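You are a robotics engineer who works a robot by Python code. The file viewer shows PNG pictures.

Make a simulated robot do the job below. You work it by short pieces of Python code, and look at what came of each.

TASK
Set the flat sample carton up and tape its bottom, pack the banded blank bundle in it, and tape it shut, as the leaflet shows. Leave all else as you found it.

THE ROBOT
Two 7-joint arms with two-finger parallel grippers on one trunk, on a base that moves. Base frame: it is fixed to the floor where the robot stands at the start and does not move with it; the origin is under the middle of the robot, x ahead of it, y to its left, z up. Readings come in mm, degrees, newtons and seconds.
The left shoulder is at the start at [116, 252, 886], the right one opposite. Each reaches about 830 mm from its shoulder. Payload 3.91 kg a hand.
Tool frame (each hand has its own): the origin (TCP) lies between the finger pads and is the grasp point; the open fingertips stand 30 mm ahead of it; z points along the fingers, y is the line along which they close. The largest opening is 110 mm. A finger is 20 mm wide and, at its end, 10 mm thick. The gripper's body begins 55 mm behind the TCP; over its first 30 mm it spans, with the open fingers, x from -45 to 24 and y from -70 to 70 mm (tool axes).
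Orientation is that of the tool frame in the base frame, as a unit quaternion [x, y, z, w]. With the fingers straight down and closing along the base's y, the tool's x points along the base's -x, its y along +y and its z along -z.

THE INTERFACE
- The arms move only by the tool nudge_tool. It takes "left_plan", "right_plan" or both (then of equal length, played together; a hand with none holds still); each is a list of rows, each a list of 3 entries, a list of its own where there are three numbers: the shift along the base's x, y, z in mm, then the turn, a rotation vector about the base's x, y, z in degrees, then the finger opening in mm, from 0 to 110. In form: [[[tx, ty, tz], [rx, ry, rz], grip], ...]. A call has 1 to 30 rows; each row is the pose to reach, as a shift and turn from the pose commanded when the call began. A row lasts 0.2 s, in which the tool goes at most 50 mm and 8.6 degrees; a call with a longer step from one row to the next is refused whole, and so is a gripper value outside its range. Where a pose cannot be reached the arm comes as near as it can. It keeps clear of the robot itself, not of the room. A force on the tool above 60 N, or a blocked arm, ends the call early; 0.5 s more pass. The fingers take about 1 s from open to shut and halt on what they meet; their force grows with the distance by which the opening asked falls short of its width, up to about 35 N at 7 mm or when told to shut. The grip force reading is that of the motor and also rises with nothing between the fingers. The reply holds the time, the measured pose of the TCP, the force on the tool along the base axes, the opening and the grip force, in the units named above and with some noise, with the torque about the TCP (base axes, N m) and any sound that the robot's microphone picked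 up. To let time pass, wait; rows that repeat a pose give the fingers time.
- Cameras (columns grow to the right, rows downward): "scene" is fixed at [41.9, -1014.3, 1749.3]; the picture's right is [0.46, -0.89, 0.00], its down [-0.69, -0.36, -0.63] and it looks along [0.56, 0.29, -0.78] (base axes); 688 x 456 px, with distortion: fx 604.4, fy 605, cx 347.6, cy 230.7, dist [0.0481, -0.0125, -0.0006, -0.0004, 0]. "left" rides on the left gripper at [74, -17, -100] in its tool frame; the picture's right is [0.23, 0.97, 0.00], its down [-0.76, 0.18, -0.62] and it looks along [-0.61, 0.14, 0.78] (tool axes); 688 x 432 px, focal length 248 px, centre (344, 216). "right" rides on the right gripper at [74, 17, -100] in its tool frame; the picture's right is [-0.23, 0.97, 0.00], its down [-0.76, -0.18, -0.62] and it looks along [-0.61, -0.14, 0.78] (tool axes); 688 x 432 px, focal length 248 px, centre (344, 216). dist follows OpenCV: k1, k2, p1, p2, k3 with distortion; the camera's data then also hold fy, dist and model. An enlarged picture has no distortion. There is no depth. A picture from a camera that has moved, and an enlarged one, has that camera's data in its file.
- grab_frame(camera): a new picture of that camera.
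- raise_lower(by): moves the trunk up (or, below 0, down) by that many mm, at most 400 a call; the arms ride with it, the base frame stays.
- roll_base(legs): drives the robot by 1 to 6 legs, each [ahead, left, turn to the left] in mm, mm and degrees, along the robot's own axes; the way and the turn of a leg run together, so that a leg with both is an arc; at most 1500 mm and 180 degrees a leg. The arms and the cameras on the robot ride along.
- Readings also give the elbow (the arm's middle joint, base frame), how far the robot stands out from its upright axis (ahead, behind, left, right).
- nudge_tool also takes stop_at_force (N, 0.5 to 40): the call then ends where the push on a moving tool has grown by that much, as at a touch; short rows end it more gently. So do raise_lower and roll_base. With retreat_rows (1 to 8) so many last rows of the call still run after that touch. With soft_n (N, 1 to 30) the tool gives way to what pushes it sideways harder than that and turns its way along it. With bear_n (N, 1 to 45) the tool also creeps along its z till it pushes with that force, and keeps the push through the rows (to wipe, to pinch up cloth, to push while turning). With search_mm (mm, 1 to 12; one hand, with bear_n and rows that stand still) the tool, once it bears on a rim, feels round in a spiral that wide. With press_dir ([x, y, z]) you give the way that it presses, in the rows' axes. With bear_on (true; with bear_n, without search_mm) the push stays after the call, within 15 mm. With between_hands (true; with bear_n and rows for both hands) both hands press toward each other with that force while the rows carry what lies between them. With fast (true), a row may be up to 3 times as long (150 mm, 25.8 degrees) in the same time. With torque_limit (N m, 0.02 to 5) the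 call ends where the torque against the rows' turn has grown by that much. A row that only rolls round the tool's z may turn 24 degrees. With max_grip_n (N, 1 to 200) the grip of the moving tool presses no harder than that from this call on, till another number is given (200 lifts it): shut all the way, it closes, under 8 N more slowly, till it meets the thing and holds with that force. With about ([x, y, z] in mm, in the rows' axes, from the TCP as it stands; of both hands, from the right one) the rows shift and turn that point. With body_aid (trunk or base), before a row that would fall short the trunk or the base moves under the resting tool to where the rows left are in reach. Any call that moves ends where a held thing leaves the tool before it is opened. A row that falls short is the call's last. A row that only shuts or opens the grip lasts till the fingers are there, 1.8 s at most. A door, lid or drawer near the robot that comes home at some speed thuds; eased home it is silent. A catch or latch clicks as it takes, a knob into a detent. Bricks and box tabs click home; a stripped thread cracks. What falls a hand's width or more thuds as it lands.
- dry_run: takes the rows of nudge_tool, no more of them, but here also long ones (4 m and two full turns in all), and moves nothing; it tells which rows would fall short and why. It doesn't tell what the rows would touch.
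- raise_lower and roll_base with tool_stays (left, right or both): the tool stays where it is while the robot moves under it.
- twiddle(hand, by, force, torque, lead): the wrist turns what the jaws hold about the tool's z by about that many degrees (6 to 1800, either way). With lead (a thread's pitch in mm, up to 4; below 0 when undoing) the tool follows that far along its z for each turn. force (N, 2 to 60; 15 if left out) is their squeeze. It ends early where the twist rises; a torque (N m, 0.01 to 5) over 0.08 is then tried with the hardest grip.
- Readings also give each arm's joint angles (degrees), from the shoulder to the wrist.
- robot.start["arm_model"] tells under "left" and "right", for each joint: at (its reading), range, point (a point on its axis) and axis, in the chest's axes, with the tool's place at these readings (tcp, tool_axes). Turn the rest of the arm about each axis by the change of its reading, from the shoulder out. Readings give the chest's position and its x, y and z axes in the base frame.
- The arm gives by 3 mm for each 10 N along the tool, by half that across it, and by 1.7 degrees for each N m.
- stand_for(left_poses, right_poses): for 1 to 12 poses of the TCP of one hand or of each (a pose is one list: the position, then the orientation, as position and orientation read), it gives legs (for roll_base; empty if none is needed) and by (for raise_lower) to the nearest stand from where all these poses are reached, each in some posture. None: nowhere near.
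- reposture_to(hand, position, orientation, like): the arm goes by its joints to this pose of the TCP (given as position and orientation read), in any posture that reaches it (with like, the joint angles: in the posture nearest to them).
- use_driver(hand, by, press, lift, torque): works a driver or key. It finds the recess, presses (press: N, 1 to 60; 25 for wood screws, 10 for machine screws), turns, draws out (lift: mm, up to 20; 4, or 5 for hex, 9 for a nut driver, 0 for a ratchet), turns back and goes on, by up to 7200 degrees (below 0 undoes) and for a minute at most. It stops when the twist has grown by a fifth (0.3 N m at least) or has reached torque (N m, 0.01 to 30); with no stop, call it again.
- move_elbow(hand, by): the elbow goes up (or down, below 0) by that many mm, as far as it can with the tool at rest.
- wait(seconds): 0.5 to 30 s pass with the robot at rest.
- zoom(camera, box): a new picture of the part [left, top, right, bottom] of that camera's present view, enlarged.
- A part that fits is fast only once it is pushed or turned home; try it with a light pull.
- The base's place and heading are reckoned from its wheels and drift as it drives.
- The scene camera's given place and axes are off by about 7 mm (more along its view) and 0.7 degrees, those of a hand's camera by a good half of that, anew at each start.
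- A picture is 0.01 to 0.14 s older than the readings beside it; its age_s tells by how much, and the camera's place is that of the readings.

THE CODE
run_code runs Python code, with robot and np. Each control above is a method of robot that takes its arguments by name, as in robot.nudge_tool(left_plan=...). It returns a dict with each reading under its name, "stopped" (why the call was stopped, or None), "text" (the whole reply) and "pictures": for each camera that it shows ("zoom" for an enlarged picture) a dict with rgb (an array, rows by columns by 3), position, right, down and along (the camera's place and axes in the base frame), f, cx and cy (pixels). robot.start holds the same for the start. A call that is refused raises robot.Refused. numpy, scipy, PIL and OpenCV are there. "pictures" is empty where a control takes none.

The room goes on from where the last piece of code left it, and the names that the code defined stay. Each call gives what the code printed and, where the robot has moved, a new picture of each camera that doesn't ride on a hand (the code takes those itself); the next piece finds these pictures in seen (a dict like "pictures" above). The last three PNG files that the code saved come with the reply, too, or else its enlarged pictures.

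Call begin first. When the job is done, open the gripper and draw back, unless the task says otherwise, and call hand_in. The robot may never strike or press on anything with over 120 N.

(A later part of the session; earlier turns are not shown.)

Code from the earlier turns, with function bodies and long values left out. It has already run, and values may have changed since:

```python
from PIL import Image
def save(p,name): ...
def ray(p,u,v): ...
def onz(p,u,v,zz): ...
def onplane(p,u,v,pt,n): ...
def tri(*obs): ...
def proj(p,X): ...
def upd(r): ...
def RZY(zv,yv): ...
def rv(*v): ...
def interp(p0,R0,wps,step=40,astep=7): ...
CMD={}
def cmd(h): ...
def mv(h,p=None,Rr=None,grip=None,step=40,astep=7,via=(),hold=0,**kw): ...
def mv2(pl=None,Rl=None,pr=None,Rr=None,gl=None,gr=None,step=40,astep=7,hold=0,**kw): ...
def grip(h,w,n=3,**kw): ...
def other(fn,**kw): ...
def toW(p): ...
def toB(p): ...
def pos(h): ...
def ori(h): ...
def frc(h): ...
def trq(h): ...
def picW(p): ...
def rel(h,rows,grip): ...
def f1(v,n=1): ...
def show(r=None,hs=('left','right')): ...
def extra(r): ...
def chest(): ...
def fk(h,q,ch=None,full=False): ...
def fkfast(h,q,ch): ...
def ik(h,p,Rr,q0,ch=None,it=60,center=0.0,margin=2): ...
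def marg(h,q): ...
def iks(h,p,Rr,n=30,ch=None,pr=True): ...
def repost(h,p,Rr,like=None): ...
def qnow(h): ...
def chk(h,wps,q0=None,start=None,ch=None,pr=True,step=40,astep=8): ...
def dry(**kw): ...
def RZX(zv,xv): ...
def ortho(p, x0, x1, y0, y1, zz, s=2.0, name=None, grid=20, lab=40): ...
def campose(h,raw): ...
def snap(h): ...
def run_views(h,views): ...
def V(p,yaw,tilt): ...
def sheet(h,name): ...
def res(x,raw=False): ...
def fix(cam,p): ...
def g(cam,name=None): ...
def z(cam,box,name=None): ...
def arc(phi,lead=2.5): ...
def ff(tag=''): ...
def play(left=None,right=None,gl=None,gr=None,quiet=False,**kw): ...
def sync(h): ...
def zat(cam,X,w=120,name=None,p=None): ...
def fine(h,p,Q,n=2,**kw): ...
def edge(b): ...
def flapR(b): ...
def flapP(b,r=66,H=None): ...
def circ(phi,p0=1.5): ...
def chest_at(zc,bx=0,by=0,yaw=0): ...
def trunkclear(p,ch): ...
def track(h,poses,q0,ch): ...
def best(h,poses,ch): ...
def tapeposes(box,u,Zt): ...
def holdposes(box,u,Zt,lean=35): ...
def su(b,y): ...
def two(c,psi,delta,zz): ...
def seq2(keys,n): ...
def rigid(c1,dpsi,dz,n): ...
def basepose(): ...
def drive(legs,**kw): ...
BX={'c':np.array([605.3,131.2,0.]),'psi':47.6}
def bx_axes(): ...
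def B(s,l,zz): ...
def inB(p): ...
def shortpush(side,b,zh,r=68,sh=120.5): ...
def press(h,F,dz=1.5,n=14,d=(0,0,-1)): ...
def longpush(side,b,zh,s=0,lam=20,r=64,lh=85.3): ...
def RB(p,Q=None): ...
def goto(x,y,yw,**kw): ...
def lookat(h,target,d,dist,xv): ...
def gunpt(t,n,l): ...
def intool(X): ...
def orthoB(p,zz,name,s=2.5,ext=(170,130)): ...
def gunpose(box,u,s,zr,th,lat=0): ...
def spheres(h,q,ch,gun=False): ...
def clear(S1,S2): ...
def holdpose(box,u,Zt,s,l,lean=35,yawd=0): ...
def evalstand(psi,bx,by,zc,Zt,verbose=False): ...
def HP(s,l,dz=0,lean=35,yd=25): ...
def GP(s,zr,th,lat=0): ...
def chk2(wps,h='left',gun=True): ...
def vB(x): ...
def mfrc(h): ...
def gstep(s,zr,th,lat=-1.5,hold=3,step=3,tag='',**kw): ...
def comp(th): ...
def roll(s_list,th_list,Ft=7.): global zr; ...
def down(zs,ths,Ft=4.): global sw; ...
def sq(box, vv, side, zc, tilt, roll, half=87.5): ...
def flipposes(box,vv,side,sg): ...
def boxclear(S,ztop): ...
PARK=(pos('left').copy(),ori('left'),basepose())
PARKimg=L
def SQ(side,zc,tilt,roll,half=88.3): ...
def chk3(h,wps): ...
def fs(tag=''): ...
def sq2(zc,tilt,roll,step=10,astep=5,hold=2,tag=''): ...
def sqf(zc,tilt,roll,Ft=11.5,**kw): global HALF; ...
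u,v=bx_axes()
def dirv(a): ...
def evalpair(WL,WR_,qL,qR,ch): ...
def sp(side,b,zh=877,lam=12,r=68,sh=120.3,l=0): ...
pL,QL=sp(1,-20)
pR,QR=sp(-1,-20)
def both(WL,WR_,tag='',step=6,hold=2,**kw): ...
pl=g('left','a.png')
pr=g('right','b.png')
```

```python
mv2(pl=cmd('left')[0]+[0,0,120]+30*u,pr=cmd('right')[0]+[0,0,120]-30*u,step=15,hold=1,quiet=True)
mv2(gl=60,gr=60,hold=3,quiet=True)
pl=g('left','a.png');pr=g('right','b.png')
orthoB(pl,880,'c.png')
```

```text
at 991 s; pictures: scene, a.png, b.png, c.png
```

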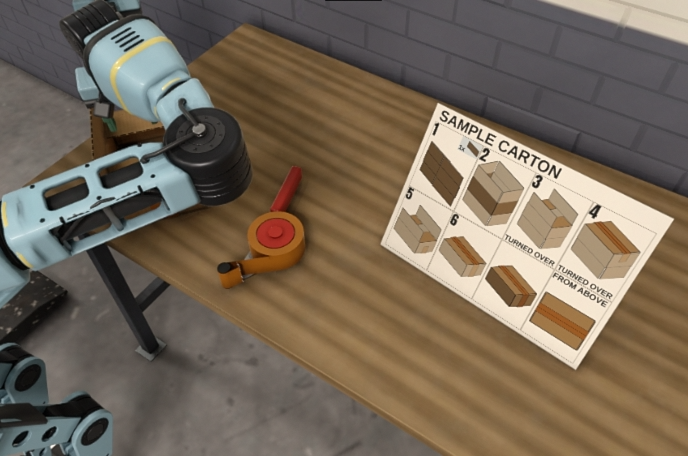

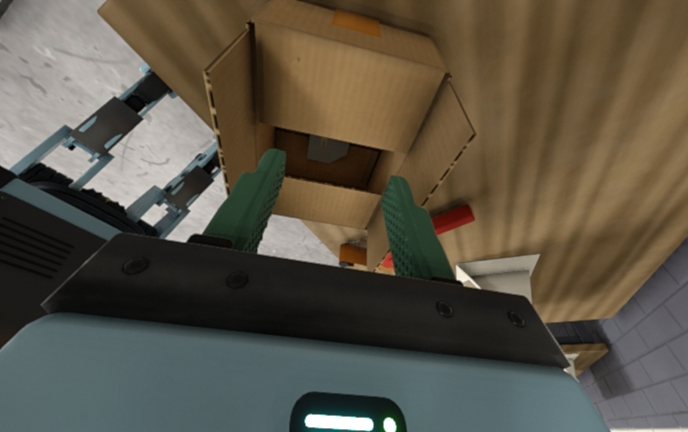

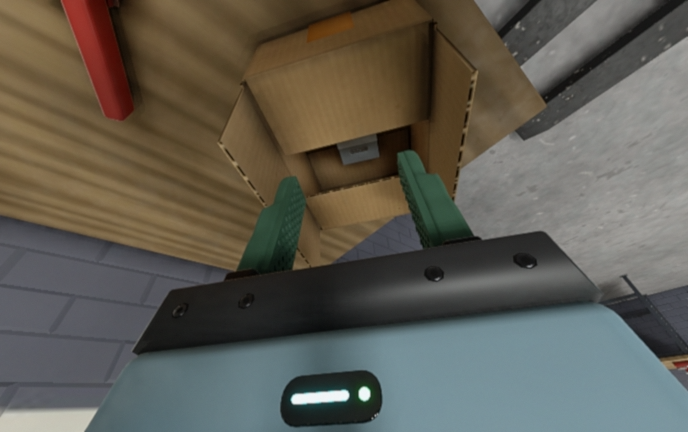

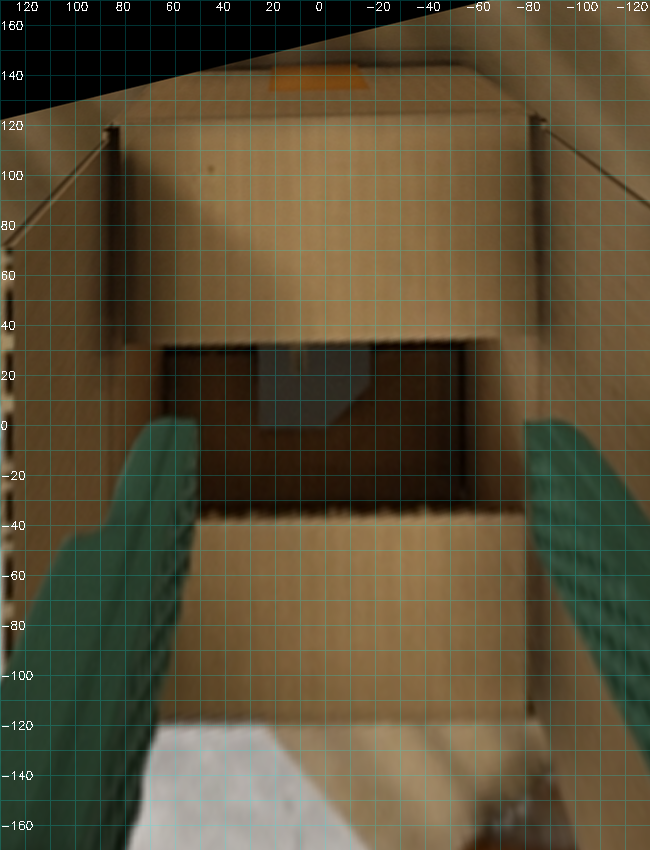

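```python
ZH=881
def ring(a,rad,zz,lean):
    d=dirv(48.85+a);la=np.radians(lean)
    return B(0,0,zz)+rad*d,RZX(-np.sin(la)*d+[0,0,-np.cos(la)],d)
pL,QL=longpush(-1,-20,ZH);pR,QR=longpush(1,-20,ZH)
print(inB(pL),inB(pR))
WL=[ring(30,125,1045,14),ring(60,130,1045,17),(pL+[0,0,75],QL),(pL,QL)]
WR2=[ring(210,125,1045,14),ring(240,130,1045,17),(pR+[0,0,75],QR),(pR,QR)]
print(evalpair(WL,WR2,qnow('left'),qnow('right'),chest()))
```

```text
[   0.  -128.7  965.2] [ -0.  128.7 965.2]
(np.float64(0.0), 20, 13, 188, [114.0, 32.0, -96.0, 124.0, 71.0, -74.0, 56.0], [109.0, 12.0, -85.0, 43.0, 103.0, -96.0, -108.0])
at 991 s; pictures: none, as the robot has not moved
```

```python
for wl,wr in zip(WL[:3],WR2[:3]):
    mv2(pl=wl[0],Rl=wl[1],pr=wr[0],Rr=wr[1],step=25,astep=6,quiet=True)
both(WL[3],WR2[3],'start',step=12)
for b in (-5,10,25,40,55,68):
    if both(longpush(-1,b,ZH),longpush(1,b,ZH),b)>13: break
pl=g('left','a.png');pr=g('right','b.png')
```

```text
start L [-0.4, -128.8, 964.6] [0.3, 0.3, -0.2] R [1.1, 126.9, 964.6] [-0.2, 0.2, -0.1] 
-5 L [-1.3, -111.7, 968.5] [0.2, 0.4, -0.0] R [0.6, 111.4, 969.2] [-0.0, -0.4, -0.0] 
10 L [-0.5, -96.8, 968.5] [0.2, -4.0, 0.4] R [0.6, 96.9, 968.3] [-0.1, 3.9, 0.4] 
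25 L [-1.0, -82.2, 965.3] [0.7, -6.3, 2.2] R [-0.2, 82.1, 965.0] [0.5, 6.2, 2.4] 
40 L [-2.2, -67.0, 956.2] [1.4, -6.4, 0.9] R [-1.3, 66.1, 956.8] [-3.1, 5.5, 3.0] 
55 L [-1.2, -54.1, 945.7] [1.3, -4.6, 3.4] R [0.3, 55.6, 944.8] [-0.7, 4.8, 3.6] 
68 L [-2.1, -47.2, 933.2] [0.0, -3.4, 3.8] R [0.3, 48.2, 933.6] [-2.1, 4.0, 4.5]
at 1005 s; pictures: scene, a.png, b.png
```

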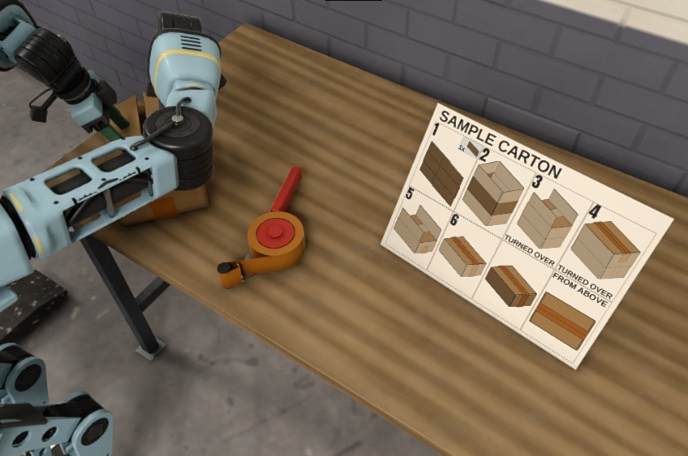

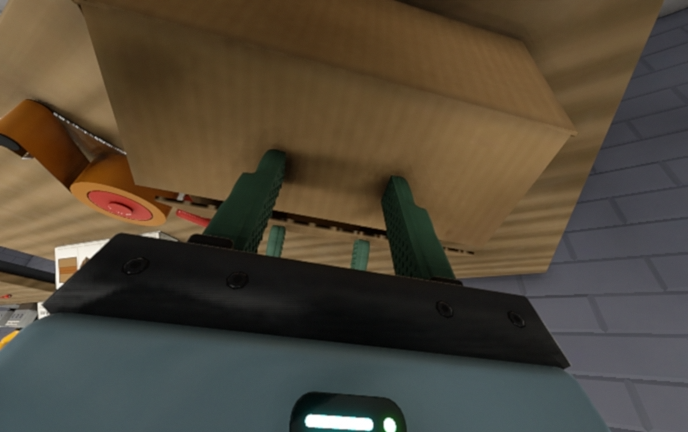

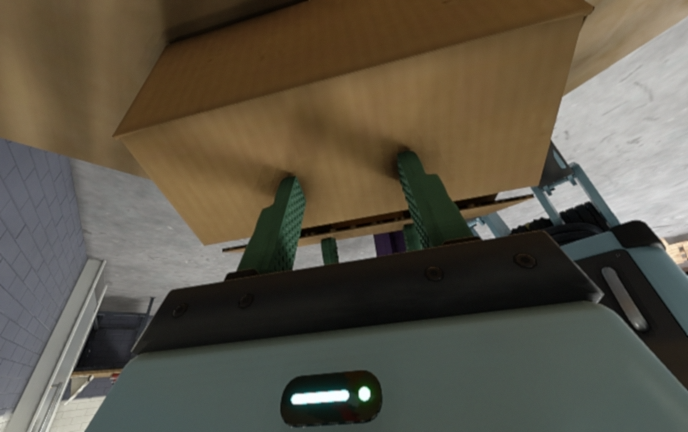

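```python
for b in (76,82,86,88,90,92,94,96):
    if both(longpush(-1,b,ZH),longpush(1,b,ZH),b,step=3,hold=3)>11: break
print('b',b)
for h in ('left','right'):
    print(h, f1(inB(pos(h)+ori(h).apply([10,0,30]))))
pl=g('left','a.png');pr=g('right','b.png')
```

```text
76 L [-1.4, -45.3, 928.9] [0.4, -4.9, 5.6] R [-0.8, 44.9, 928.7] [-0.9, 4.0, 6.4] 
82 L [-1.5, -44.3, 922.8] [1.2, -5.1, 6.0] R [-1.0, 43.7, 925.7] [-0.3, 4.7, 5.6] 
86 L [-2.0, -42.6, 920.8] [-1.4, -3.6, 6.0] R [-0.3, 43.6, 923.3] [0.6, 3.8, 5.6] 
88 L [-2.2, -42.5, 919.5] [-0.3, -3.1, 5.1] R [-1.3, 42.2, 919.4] [0.6, 3.2, 6.0] 
90 L [-0.9, -42.8, 917.8] [0.1, -2.6, 5.3] R [-2.3, 42.2, 918.5] [-0.6, 2.3, 5.6] 
92 L [-1.6, -42.2, 915.7] [0.2, -2.0, 5.6] R [0.3, 41.6, 916.7] [-1.4, 1.4, 4.9] 
94 L [-1.6, -42.4, 915.4] [0.8, -2.8, 10.1] R [-0.8, 43.1, 916.5] [-2.7, 0.7, 7.4] 
96 L [-1.6, -42.4, 915.3] [0.6, -3.0, 12.6] R [-0.8, 43.1, 916.5] [-0.4, 2.0, 10.4] 
b 96
left [-1.6, -41.3, 883.7]
right [-0.8, 42.1, 884.9]
at 1013 s; pictures: scene, a.png, b.png
```

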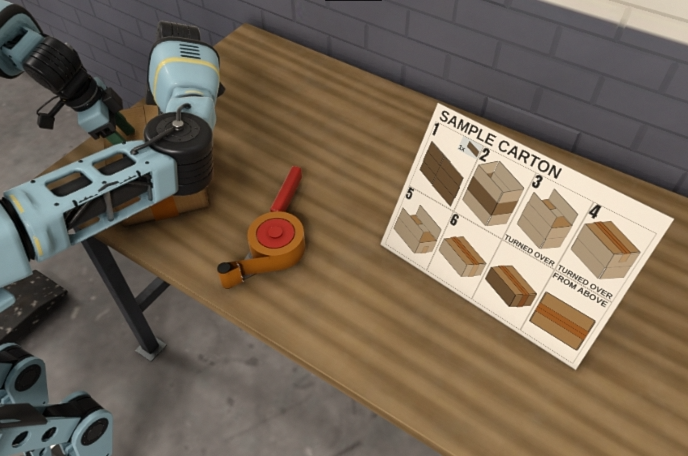

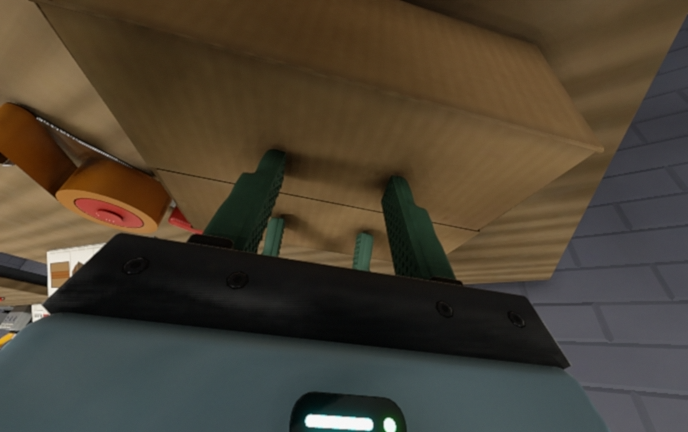

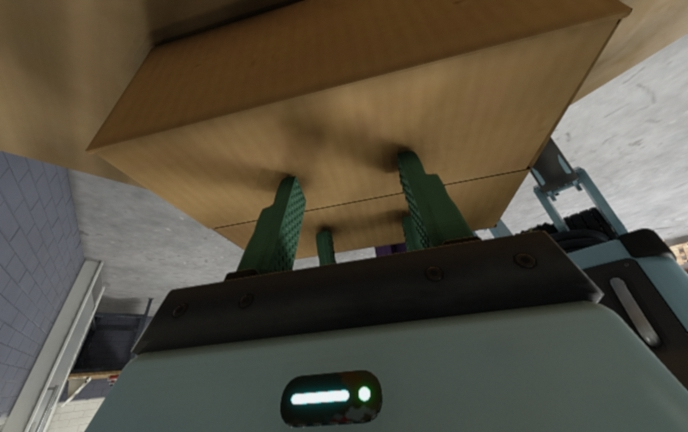

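```python
for i in range(3): upd(robot.wait(seconds=30))
print(vB(mfrc('left')),vB(mfrc('right')))
for b in (90,84,78,72,66,58):
    both(longpush(-1,b,ZH),longpush(1,b,ZH),b,step=3,hold=3)
mv2(pl=cmd('left')[0]+[0,0,110]-25*v,pr=cmd('right')[0]+[0,0,110]+25*v,gl=110,gr=110,step=15,hold=2,quiet=True)
pl=g('left','a.png');pr=g('right','b.png');s=zat('scene',B(0,0,860),200,'c.png')
```

```text
[ 0.3 -2.3 12.1] [-0.3  1.7  9.4]
90 L [-1.6, -41.9, 915.6] [-0.9, -2.0, 4.3] R [-0.2, 42.1, 917.8] [-0.3, 1.4, 2.4] 
84 L [-1.6, -41.1, 921.0] [0.7, -0.5, 2.2] R [-0.2, 42.7, 920.5] [0.5, -0.8, 2.4] 
78 L [-1.2, -42.5, 922.9] [-0.4, 0.3, 1.7] R [-1.1, 44.0, 924.0] [0.5, 0.3, 1.5] 
72 L [-1.1, -44.5, 926.6] [0.1, -0.8, 0.6] R [1.4, 44.9, 928.1] [-0.3, 0.3, 0.9] 
66 L [-0.9, -47.0, 933.6] [-0.1, -0.1, -0.2] R [1.3, 46.4, 932.0] [-0.2, -0.0, -0.1] 
58 L [-1.0, -51.8, 939.3] [-0.2, 0.3, 0.2] R [1.1, 50.9, 940.0] [-0.3, -0.2, -0.4]
at 1112 s; pictures: scene, a.png, b.png, c.png
```

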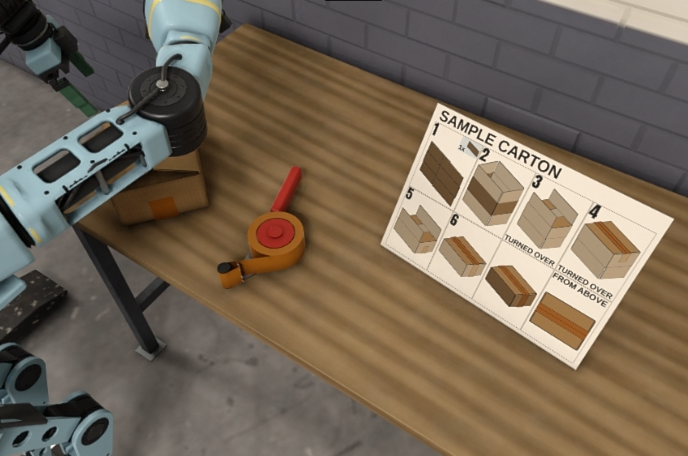

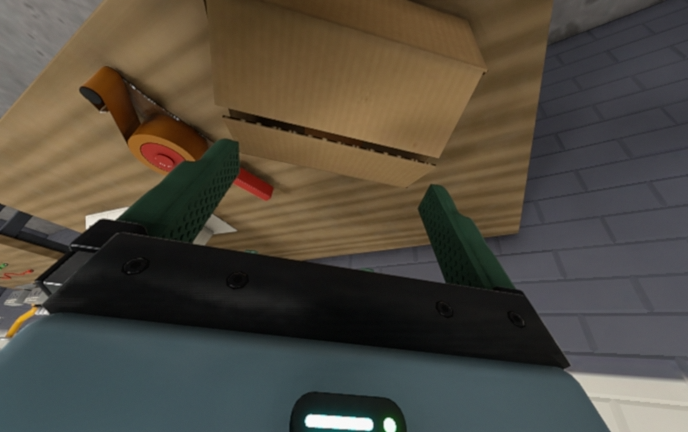

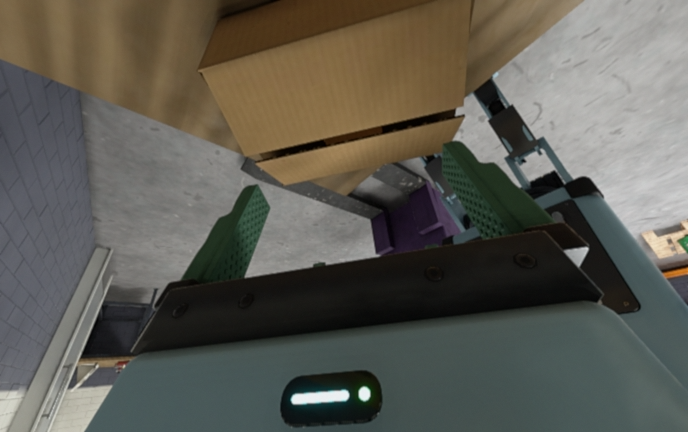

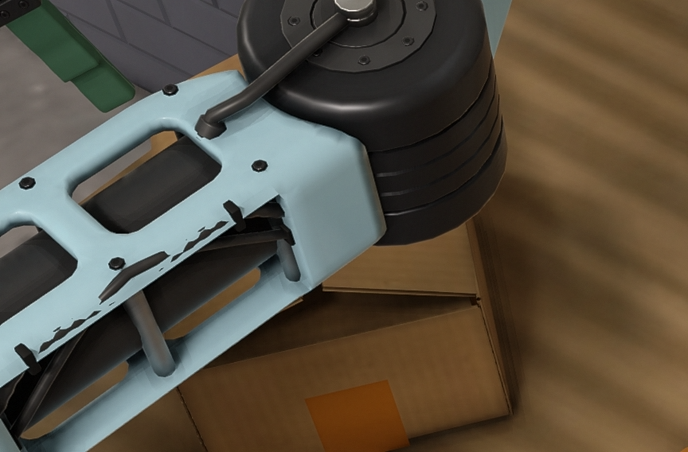

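```python
ZTOP=884.5
print(PARK, chest()[0])
for bx_,by in ((445,-150),(470,-150),(445,-120)):
  for zc in (1130,1160,1190):
    print(bx_,by,zc,evalstand(26,bx_,by,zc,ZTOP))
Qpk=RZX([0,0,-1],dirv(15))
o=iks('left',RB([500,280,1100])[0],Qpk,n=12)
```

```text
(array([ 656.4, -166.1,  813. ]), Rotation.from_matrix(array([[ 1. ,  0.3,  0. ],
                            [ 0.3, -1. , -0. ],
                            [ 0. ,  0. , -1. ]])), (array([ 131.5, -233.5,    0. ]), -0.5)) [ 140.5  166.1 1178.2]
445 -150 1130 (16, 59, [(33, 18, 80), (18, 29, 98)])
445 -150 1160 (18, 80, [(43, 19, 77), (18, 31, 95)])
445 -150 1190 (21, 98, [(44, 21, 73), (18, 33, 92)])
470 -150 1130 (19, 82, [(31, 16, 72), (18, 27, 91)])
470 -150 1160 (13, 103, [(35, 17, 68), (18, 29, 88)])
470 -150 1190 None
445 -120 1130 (11, 59, [(46, 19, 79), (18, 31, 99)])
445 -120 1160 (13, 80, [(51, 20, 76), (18, 33, 96)])
445 -120 1190 (16, 98, [(49, 22, 72), (18, 35, 92)])
    [130.0, 51.0, -91.0, 100.0, 102.0, -99.0, -114.0] elb [391.0, 654.0, 1234.0] m 16
    [-29.0, 133.0, 59.0, 100.0, 114.0, -84.0, -119.0] elb [371.0, 640.0, 1308.0] m 14
at 1112 s; pictures: none, as the robot has not moved
```

```python
pLt=RB([500,260,1100])[0];pRt=RB([450,-320,1120])[0];QRt=RZX([0,0,-1],dirv(-60))
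WLc=[(B(0,-190,1090),RZX([0,0,-1],dirv(110))),(pLt,RZX([0,0,-1],dirv(60))),(pLt,Qpk)]
WRc=[(B(0,190,1090),RZX([0,0,-1],dirv(-45))),(pRt,QRt),(pRt,QRt)]
print(evalpair(WLc,WRc,qnow('left'),qnow('right'),chest()))
for wl,wr in zip(WLc,WRc):
    mv2(pl=wl[0],Rl=wl[1],pr=wr[0],Rr=wr[1],gl=44,gr=56,step=30,astep=7,quiet=True)
show(robot.wait(seconds=0.5)) if False else None
print(qnow('left'),qnow('right'),pos('left'),pos('right'))
ch=chest_at(1200,131.5,-270,-0.5)
for zc in (1178,1200,1229):
  for by in (-233,-290):
    ch=chest_at(zc,131.5,by,-0.5)
    q,e,ea,pts=ik('left',PARK[0],Qpk,qnow('left'),ch,it=60,center=0.05);print(zc,by,f1(q,0),round(e,1),round(marg('left',q)))
```

```text
(np.float64(0.0), 14, 10, 218, [126.0, 49.0, -86.0, 100.0, 101.0, -101.0, -111.0], [130.0, 61.0, -85.0, 109.0, 104.0, -105.0, -71.0])
[ 122.2   48.5  -83.1  100.6   98.9 -102.5 -110.4] [ 122.7   60.4  -78.2  109.1  101.8 -107.3  -70.2] [ 602.6  416.4 1099.3] [ 544.1 -159.7 1123.1]
1178 -233 [99.0, 18.0, -95.0, 79.0, 76.0, -78.0, -101.0] 0.0 37
1178 -290 [98.0, 26.0, -94.0, 84.0, 76.0, -77.0, -104.0] 0.0 38
1200 -233 [95.0, 17.0, -95.0, 75.0, 75.0, -76.0, -103.0] 0.0 39
1200 -290 [95.0, 25.0, -95.0, 81.0, 75.0, -75.0, -106.0] 0.0 40
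1229 -233 [91.0, 14.0, -96.0, 70.0, 74.0, -73.0, -106.0] 0.0 37
1229 -290 [91.0, 23.0, -95.0, 75.0, 74.0, -72.0, -109.0] 0.0 43
at 1119 s; pictures: scene
```

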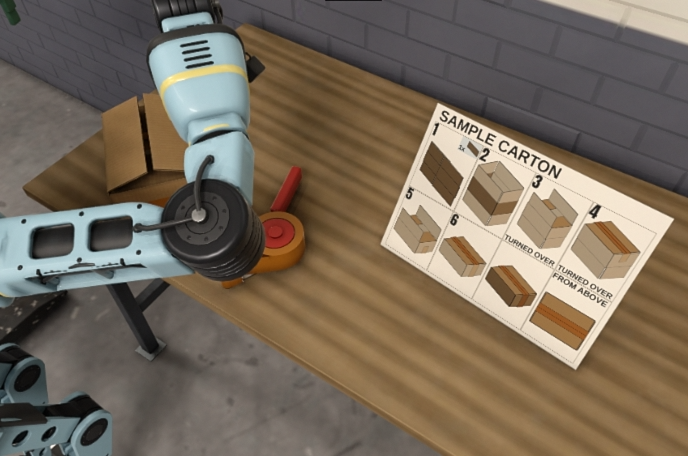

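```python
goto(131.5,-245,-0.5)
CMD.clear()
mv('left',[656.1,-167.5,912.1],Qpk,via=[([656.1,-167.5,1050],Qpk)],grip=44,step=30,hold=3)
pl=g('left','a.png')
i1=ortho(pl,440,820,-290,-70,795,2.2,None,grid=10,lab=20);i0=ortho(PARKimg,440,820,-290,-70,795,2.2,None,grid=10,lab=20)
Image.fromarray(np.hstack([i0,i1])).save('b.png')
```

```text
t 1123.4 stopped: None baseW [139.4, -249.0] -0.7 chestW [170.9, -250.0, 1183.8]
  left [633.1, 2.4, 1099.0] z [-0.0, 0.0, -1.0] y [0.26, -0.96, -0.0] F [-0.9, 0.3, 0.3] T [0.03, 0.02, 0.01] w 43.6 gf 0.1
    q [122.2, 48.5, -83.1, 100.6, 98.8, -102.5, -110.5] elb [434.0, 227.0, 1220.0]
  right [576.7, -573.7, 1121.9] z [0.0, 0.0, -1.0] y [-0.86, -0.51, -0.0] F [0.1, 0.5, -0.3] T [-0.01, -0.04, -0.01] w 56.0 gf 0.1
    q [122.7, 60.4, -78.2, 109.1, 101.8, -107.3, -70.3] elb [369.0, -779.0, 1214.0]
t 1126.3 stopped: None baseW [139.4, -249.1] -0.7 chestW [171.1, -249.7, 1183.3]
  left [653.3, -167.9, 912.9] z [-0.0, 0.0, -1.0] y [0.26, -0.96, -0.0] F [-0.7, 0.7, 0.4] T [0.0, -0.02, 0.01] w 43.6 gf 0.1
    q [106.1, 23.3, -92.8, 89.4, 83.9, -84.5, -97.4] elb [509.0, 103.0, 1136.0]
at 1126 s; pictures: scene, a.png, b.png
```

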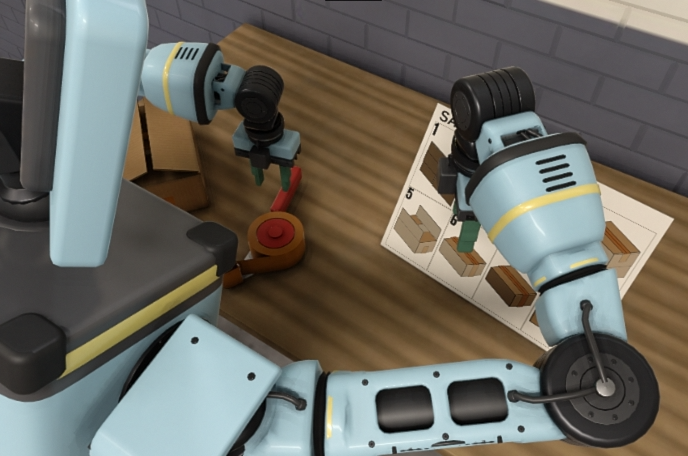

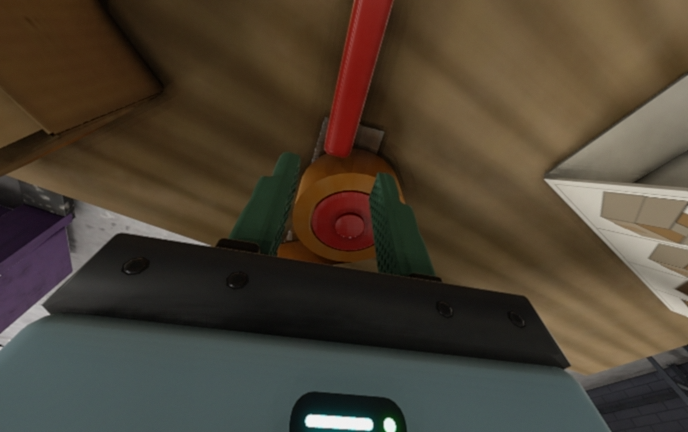

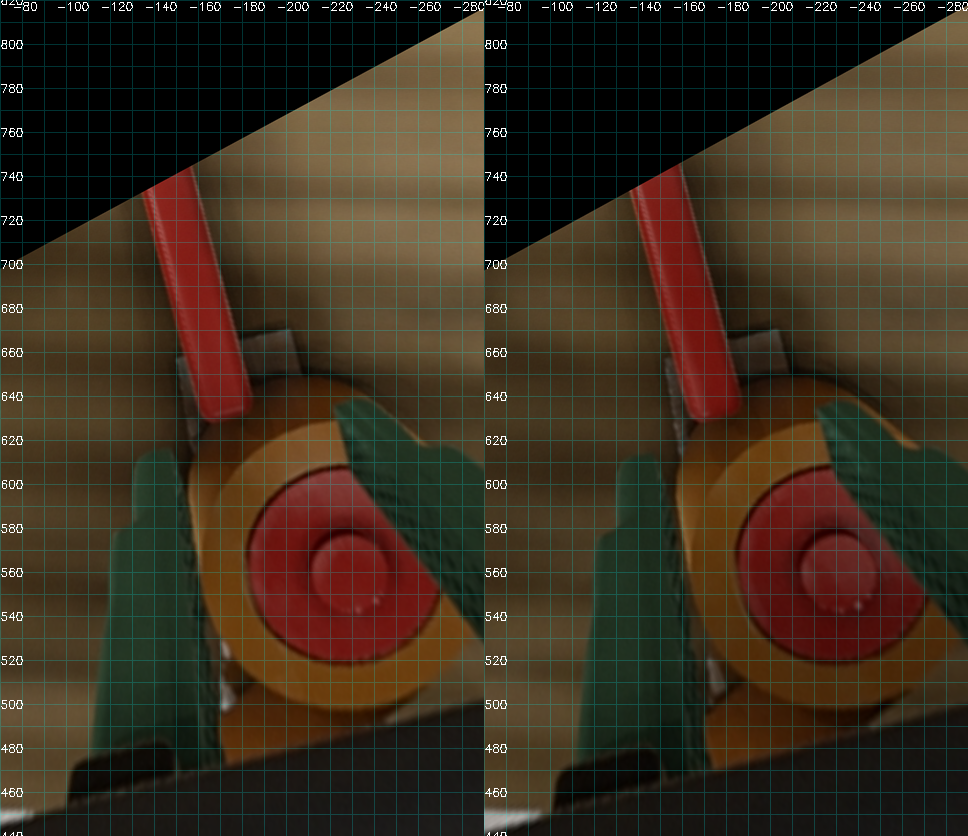

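```python
def servo(h,p,Q,n=2,step=6):
    p=np.array(p,float)
    for i in range(n):
        d=p-pos(h)
        if np.linalg.norm(d)<0.9: break
        mv(h,cmd(h)[0]+d,Q,step=step,hold=2,quiet=True)
    print('servo',f1(pos(h)),f1(pos(h)-p))
mv('left',[659.2,-167.6,850],Qpk,step=12,hold=2,quiet=True)
servo('left',[656.4,-167.9,850],Qpk)
mv('left',cmd('left')[0]+[0,0,-35],Qpk,step=6,hold=2,stop_at_force=5)
servo('left',[656.4,-167.9,813.3],Qpk,step=2)
pl=g('left','a.png')
print(frc('left'))
```

```text
servo [656.6, -169.1, 852.1] [0.2, -1.2, 2.1]
t 1131.6 stopped: None baseW [139.4, -249.1] -0.7 chestW [171.0, -249.7, 1183.4]
  left [654.7, -170.5, 816.9] z [-0.0, 0.0, -1.0] y [0.26, -0.96, -0.0] F [0.2, 0.4, -0.8] T [-0.03, -0.02, -0.03] w 43.6 gf 0.1
    q [97.6, 20.5, -96.9, 82.3, 77.1, -76.3, -99.7] elb [503.0, 89.0, 1086.0]
servo [657.6, -166.7, 814.4] [1.2, 1.2, 1.1]
[ 2.7 -0.   2.2]
at 1134 s; pictures: scene, a.png
```

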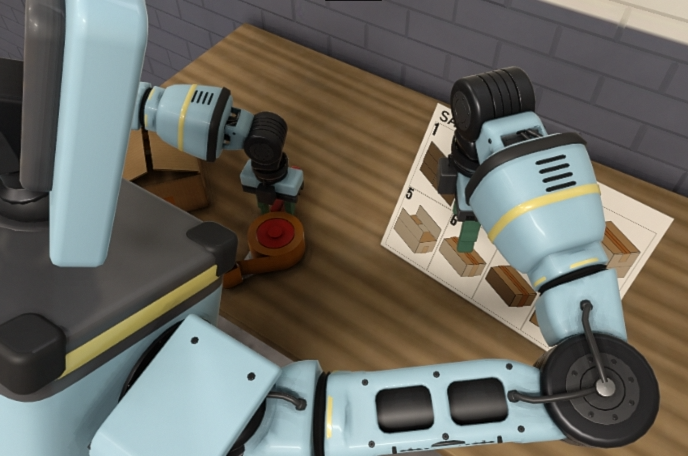

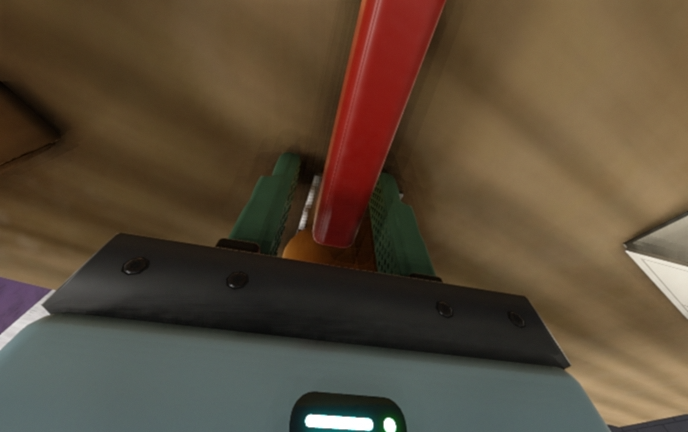

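```python
mv('left',hold=4,quiet=True);print(pos('left'),mfrc('left'),trq('left'))
mv('left',cmd('left')[0]+[0.3,0,0.8],hold=4,quiet=True);print(pos('left'),mfrc('left'),trq('left'))
pl=z('left',[250,120,440,270],'a.png')
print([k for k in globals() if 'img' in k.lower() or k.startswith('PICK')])
```

```text
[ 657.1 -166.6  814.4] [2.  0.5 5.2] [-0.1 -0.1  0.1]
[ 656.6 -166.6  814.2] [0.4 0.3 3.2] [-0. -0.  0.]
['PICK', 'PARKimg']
at 1136 s; pictures: scene, a.png
```

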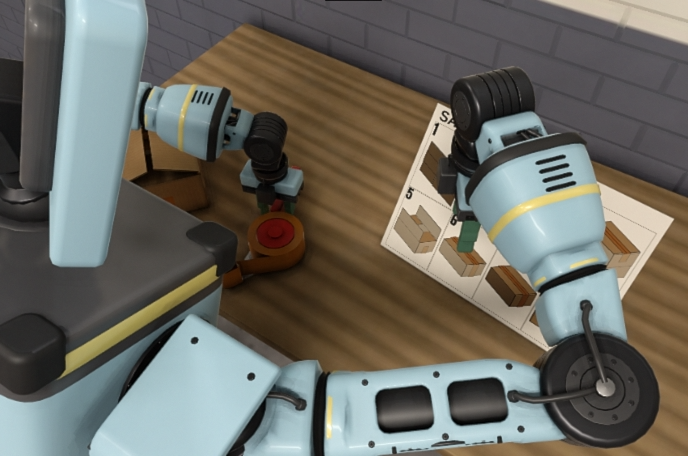

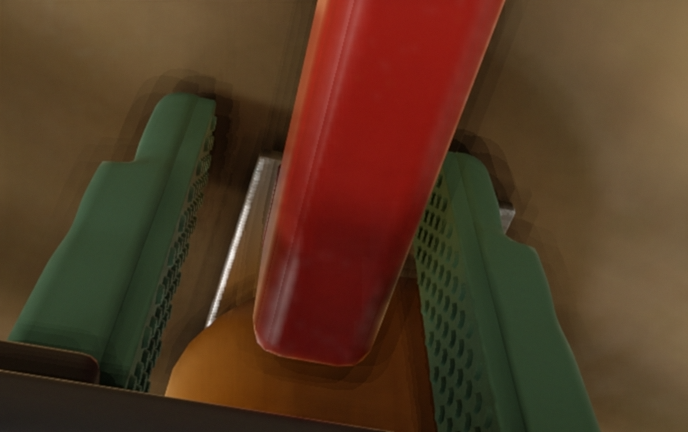

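```python
mv('left',cmd('left')[0]+[0,-0.8,1.1],hold=4,quiet=True);print(pos('left'),mfrc('left'),trq('left'))
grip('left',0,5,max_grip_n=200)
PARK2=(pos('left').copy(),ori('left'))
mv('left',cmd('left')[0]+[0,0,30],step=5,hold=3)
mv('left',[650,-167,1050],step=20,hold=3)
GUNimg=g('left','a.png')
```

```text
[ 656.4 -166.9  814.7] [-0.1  0.6  0.9] [-0. -0.  0.]
t 1138.5 stopped: None baseW [139.4, -249.1] -0.7 chestW [171.0, -249.7, 1183.4]
  left [656.5, -167.0, 814.9] z [0.0, 0.0, -1.0] y [0.26, -0.96, 0.0] F [-1.2, -0.8, 0.6] T [-0.01, -0.16, 0.06] w 21.8 gf 35.1
    q [97.2, 20.8, -96.9, 82.0, 76.9, -76.0, -100.2] elb [499.0, 90.0, 1082.0]
t 1140.4 stopped: None baseW [139.4, -249.1] -0.7 chestW [171.2, -249.7, 1183.4]
  left [657.1, -166.8, 843.6] z [0.0, 0.0, -1.0] y [0.26, -0.96, 0.0] F [-0.7, 0.2, -4.0] T [0.18, -0.19, 0.01] w 21.8 gf 34.5
    q [100.2, 21.7, -96.3, 84.6, 79.1, -78.2, -99.2] elb [505.0, 92.0, 1105.0]
t 1143.3 stopped: None baseW [139.4, -249.1] -0.7 chestW [171.9, -249.5, 1181.2]
  left [649.9, -164.7, 1051.5] z [0.0, 0.0, -1.0] y [0.26, -0.96, 0.0] F [-0.1, -0.6, -4.0] T [0.14, -0.24, -0.01] w 21.8 gf 35.8
    q [117.9, 24.3, -85.6, 91.2, 94.7, -96.4, -96.6] elb [511.0, 108.0, 1204.0]
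at 1143 s; pictures: scene, a.png
```

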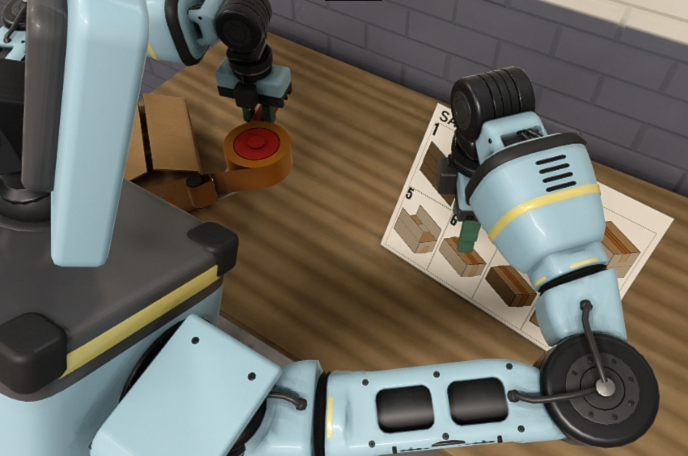

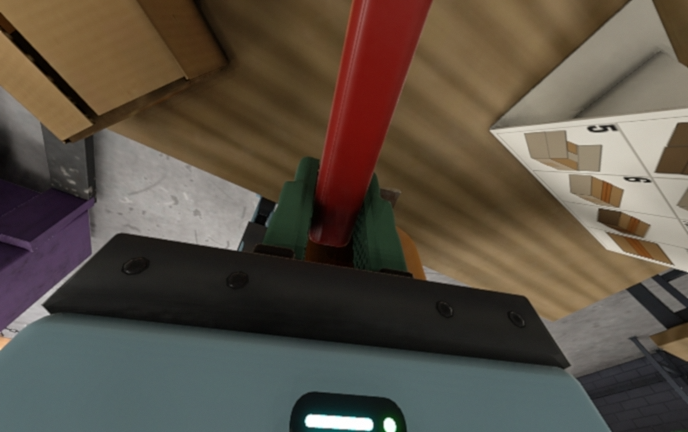

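```python
s=z('scene',[170,105,310,215],'a.png')
def GPrel(s,zr,th,lat=0,box=(445,-150),psi=26):
    p,Q=gunpose(box,dirv(psi),s,ZTOP+zr,th,lat);return RB(p,Q)
T1=GPrel(100,110,95,-170)
Tm=GPrel(100,130,170,-170)
print(T1[0],Tm[0])
n_=Tm[1].apply([1,0,0]);zz_=Tm[1].apply([0,0,1])
Qmid=RZX(zz_*0.7+[0,0,-0.7],n_)
print('A');chk2([([680,-80,1100],Qmid),Tm,GPrel(100,120,130,-170),T1])
print('B');chk2([T1])
```

```text
[ 580.7 -212.3 1177.9] [ 753.9 -130.5 1080.8]
A
   [680.0, -80.0, 1100.0] [104.0, 54.0, -68.0, 106.0, 100.0, -62.0, -112.0] err 0.0 marg 23 clear 282
   [754.0, -130.0, 1081.0] [70.0, 38.0, -40.0, 92.0, 118.0, -35.0, -157.0] err 0.0 marg 15 clear 305
   [679.0, -166.0, 1166.0] [72.0, 41.0, -37.0, 113.0, 91.0, -33.0, -160.0] err 0.0 marg 12 clear 260
   [581.0, -212.0, 1178.0] [76.0, 45.0, -46.0, 134.0, 56.0, -30.0, -153.0] err 0.0 marg 10 clear 238
B
   [581.0, -212.0, 1178.0] [99.0, 54.0, -74.0, 134.0, 30.0, -17.0, -119.0] err 0.0 marg 9 clear 238
at 1143 s; pictures: a.png
```

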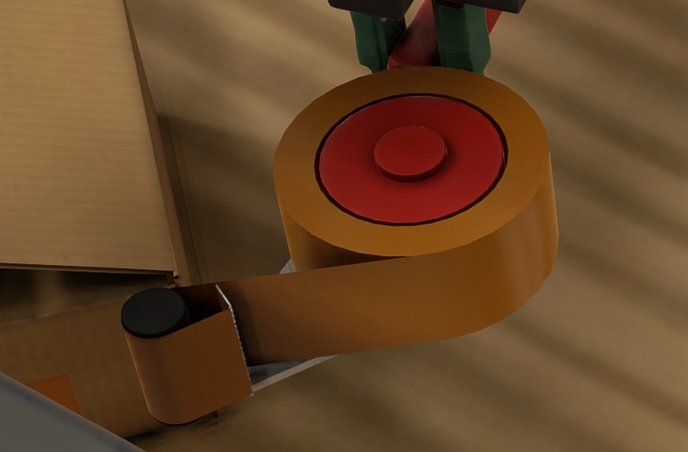

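```python
T0=RB([520,100,1170],RZX([.6,-.8,0],[0,0,1]))
chk2([([650,-165,1120],Qpk),T0])
dry(left=[([650,-165,1120],Qpk),T0])
mv('left',*T0,via=[([650,-165,1120],Qpk)],step=20,astep=5,hold=2)
```

```text
[650.0, -165.0, 1120.0] [126.0, 23.0, -84.0, 87.0, 101.0, -101.0, -98.0] err 0.0 marg 14 clear 255
   [661.0, -155.0, 1170.0] [99.0, 58.0, -75.0, 124.0, 26.0, -14.0, -121.0] err 0.0 marg 17 clear 259
every row is in reach
t 1149.4 stopped: None baseW [139.4, -249.1] -0.7 chestW [170.8, -248.7, 1183.2]
  left [661.0, -154.7, 1168.3] z [0.59, -0.81, -0.0] y [-0.81, -0.59, 0.0] F [0.1, 0.7, -4.2] T [0.1, -0.09, 0.01] w 21.8 gf 35.0
    q [96.0, 57.0, -71.4, 123.5, 31.5, -14.4, -127.3] elb [396.0, 263.0, 1126.0]
at 1149 s; pictures: scene
```

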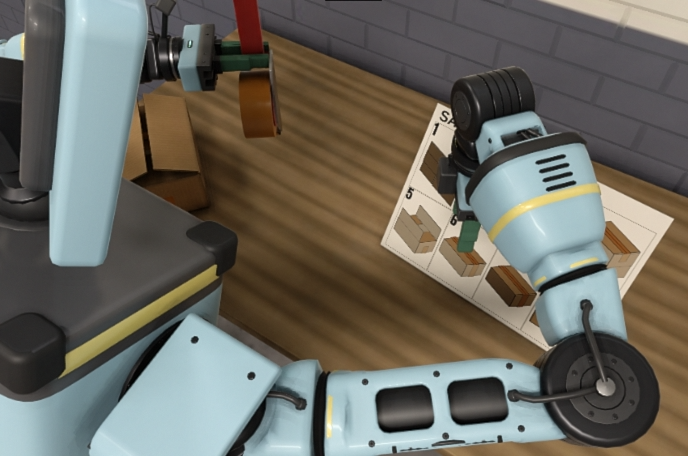

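```python
goto(148,92,22.5)
print(basepose(),chest()[0])
CMD.clear()
print(inB(pos('left')),inB(gunpt(0,0,0)),inB(pos('right')))
chk2([GP(100,110,95,-170)])
pr=g('right','a.png');pl=g('left','b.png')
```

```text
t 1154.3 stopped: None baseW [144.9, 87.0] 22.1 chestW [176.6, 99.4, 1182.3]
  left [591.0, 379.8, 1168.6] z [0.86, -0.51, -0.0] y [-0.51, -0.86, 0.0] F [-0.6, 0.0, -4.6] T [0.1, -0.02, 0.04] w 21.8 gf 35.5
    q [96.1, 57.0, -71.5, 123.4, 31.6, -14.4, -127.3] elb [181.0, 659.0, 1129.0]
  right [677.8, -39.0, 1123.9] z [0.0, 0.0, -1.0] y [-0.59, -0.81, -0.0] F [-0.1, 0.4, 0.1] T [0.04, 0.03, -0.03] w 56.0 gf 0.0
    q [122.7, 60.4, -78.2, 109.0, 101.8, -107.3, -70.3] elb [566.0, -311.0, 1213.0]
(array([144.9,  87. ,   0. ]), 22.1) [ 176.6   99.4 1182.3]
[ 172.4 -188.9 1168.6] [ 207.3 -191.2  987.5] [ -85.8  152.1 1123.9]
   [541.0, 301.0, 1178.0] [98.0, 54.0, -73.0, 133.0, 32.0, -16.0, -121.0] err 0.0 marg 11 clear 242
at 1154 s; pictures: scene, a.png, b.png
```

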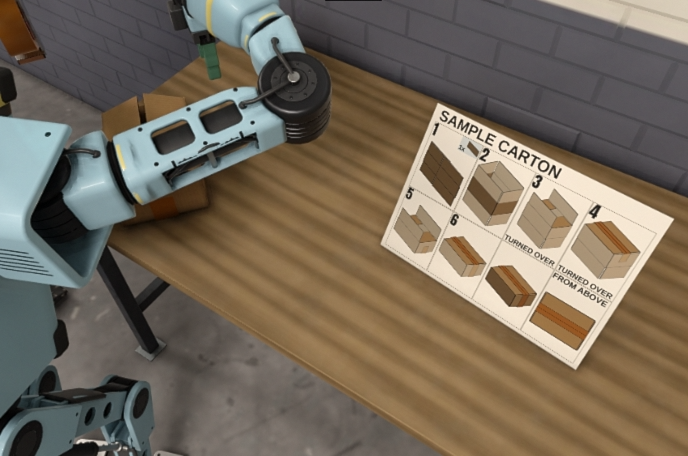

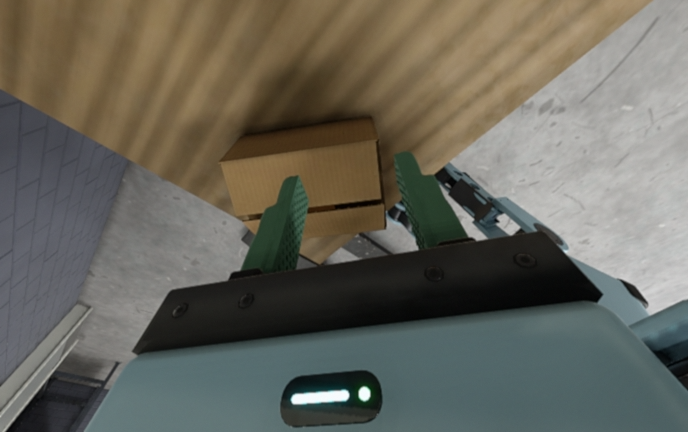

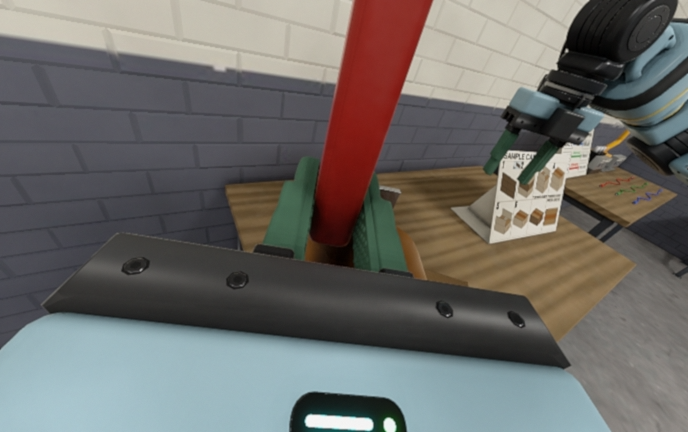

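```python
Qo=RZX([0,0,-1],v)
chk2([(B(0,20,1040),Qo)],'right')
mv('right',B(0,20,1040),Qo,grip=110,step=25,hold=3)
pr=g('right','a.png');orthoB(pr,883,'b.png');orthoB(pr,912,'c.png')
```

```text
[635.0, 112.0, 1040.0] [120.0, 39.0, -89.0, 108.0, 97.0, -93.0, -47.0] err 0.0 marg 10 clear 126
t 1157.2 stopped: None baseW [144.9, 87.0] 22.1 chestW [176.7, 99.7, 1181.9]
  right [635.5, 112.3, 1037.1] z [0.0, -0.0, -1.0] y [-0.66, -0.75, -0.0] F [0.2, 0.1, -1.4] T [-0.03, 0.01, -0.01] w 110.1 gf 0.0
    q [114.7, 38.9, -83.3, 108.3, 93.8, -97.1, -46.7] elb [615.0, -192.0, 1189.0]
at 1157 s; pictures: scene, a.png, b.png, c.png
```

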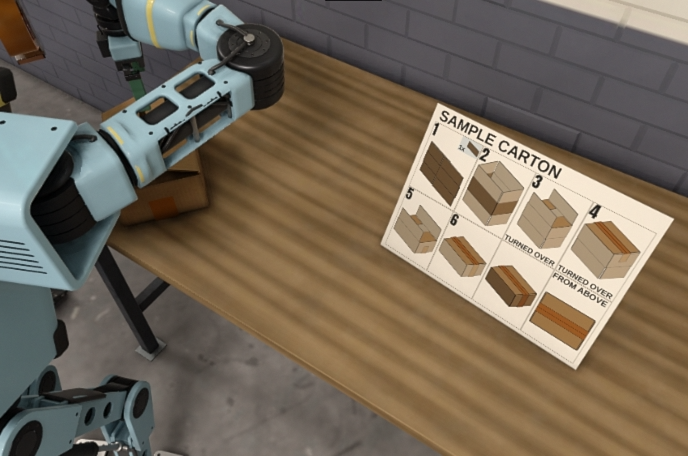

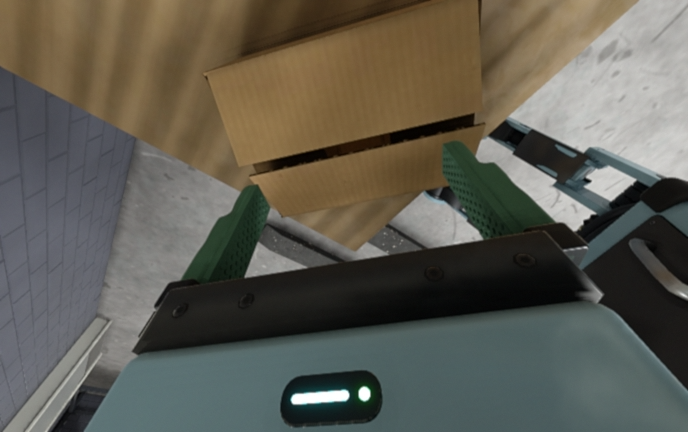

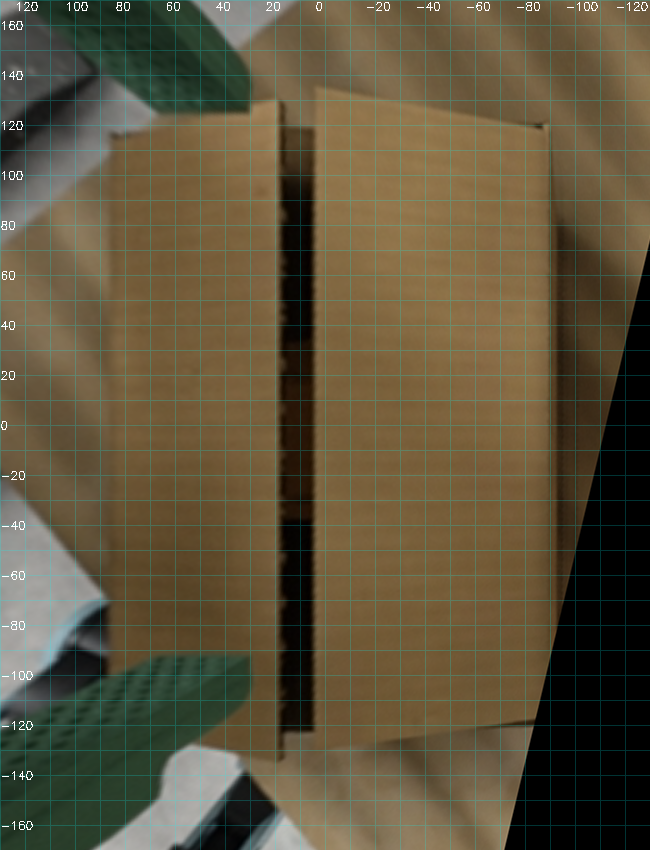

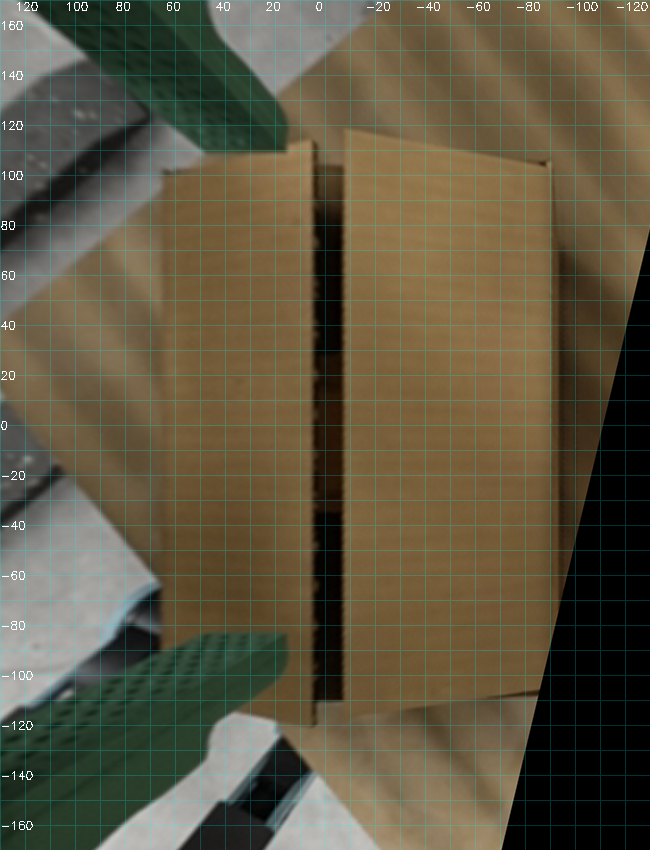

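```python
BX['c']=B(-1.5,1.5,0);u,v=bx_axes()
chk2([HP(55,0,70),HP(55,0,0)],'right')
mv('right',*HP(55,0,70),grip=56,step=20,astep=6,hold=1,quiet=True)
dR=pos('right')-cmd('right')[0];print(dR)
def HPc(s,l,dz): 
    p,Q=HP(s,l,dz);return p-dR,Q
for dz in (40,25,12,6,3):
    mv('right',*HPc(55,0,dz),step=4,hold=2,quiet=True);print(dz,f1(vB(mfrc('right'))))
def tips(h,w):
    return [f1(inB(pos(h)+ori(h).apply([9.3,sg*(w/2+5),30]))) for sg in (-1,1)]
for i in range(10):
    if mfrc('right')[2]>12: break
    mv('right',cmd('right')[0]+[0,0,-1.3],step=2,hold=2,quiet=True);print(f1(vB(mfrc('right'))),tips('right',56))
pr=g('right','a.png');orthoB(pr,884.5,'b.png')
```

```text
[665.0, 162.0, 984.0] [103.0, 29.0, -80.0, 74.0, 116.0, -97.0, -94.0] err 0.0 marg 18 clear 118
   [665.0, 162.0, 914.0] [98.0, 28.0, -82.0, 71.0, 112.0, -92.0, -99.0] err 0.0 marg 20 clear 125
[-1.  -0.5  0.6]
40 [0.1, 0.2, -0.4]
25 [0.0, -0.2, 1.9]
12 [0.1, -0.5, 3.8]
6 [0.0, 0.2, 4.4]
3 [-0.8, -1.0, 4.8]
[-1.2, -0.1, 4.9] [[85.2, -12.9, 886.1], [25.3, 14.8, 886.1]]
[-1.1, 0.3, 5.1] [[84.9, -13.7, 883.7], [25.0, 14.0, 883.7]]
[-0.9, -0.3, 6.6] [[85.0, -13.7, 883.3], [25.1, 14.1, 883.3]]
[-2.0, -0.5, 9.4] [[85.1, -13.6, 883.2], [25.1, 14.0, 883.2]]
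[-2.7, 0.0, 13.9] [[84.3, -14.8, 885.5], [24.3, 12.8, 885.5]]
at 1170 s; pictures: scene, a.png, b.png
```

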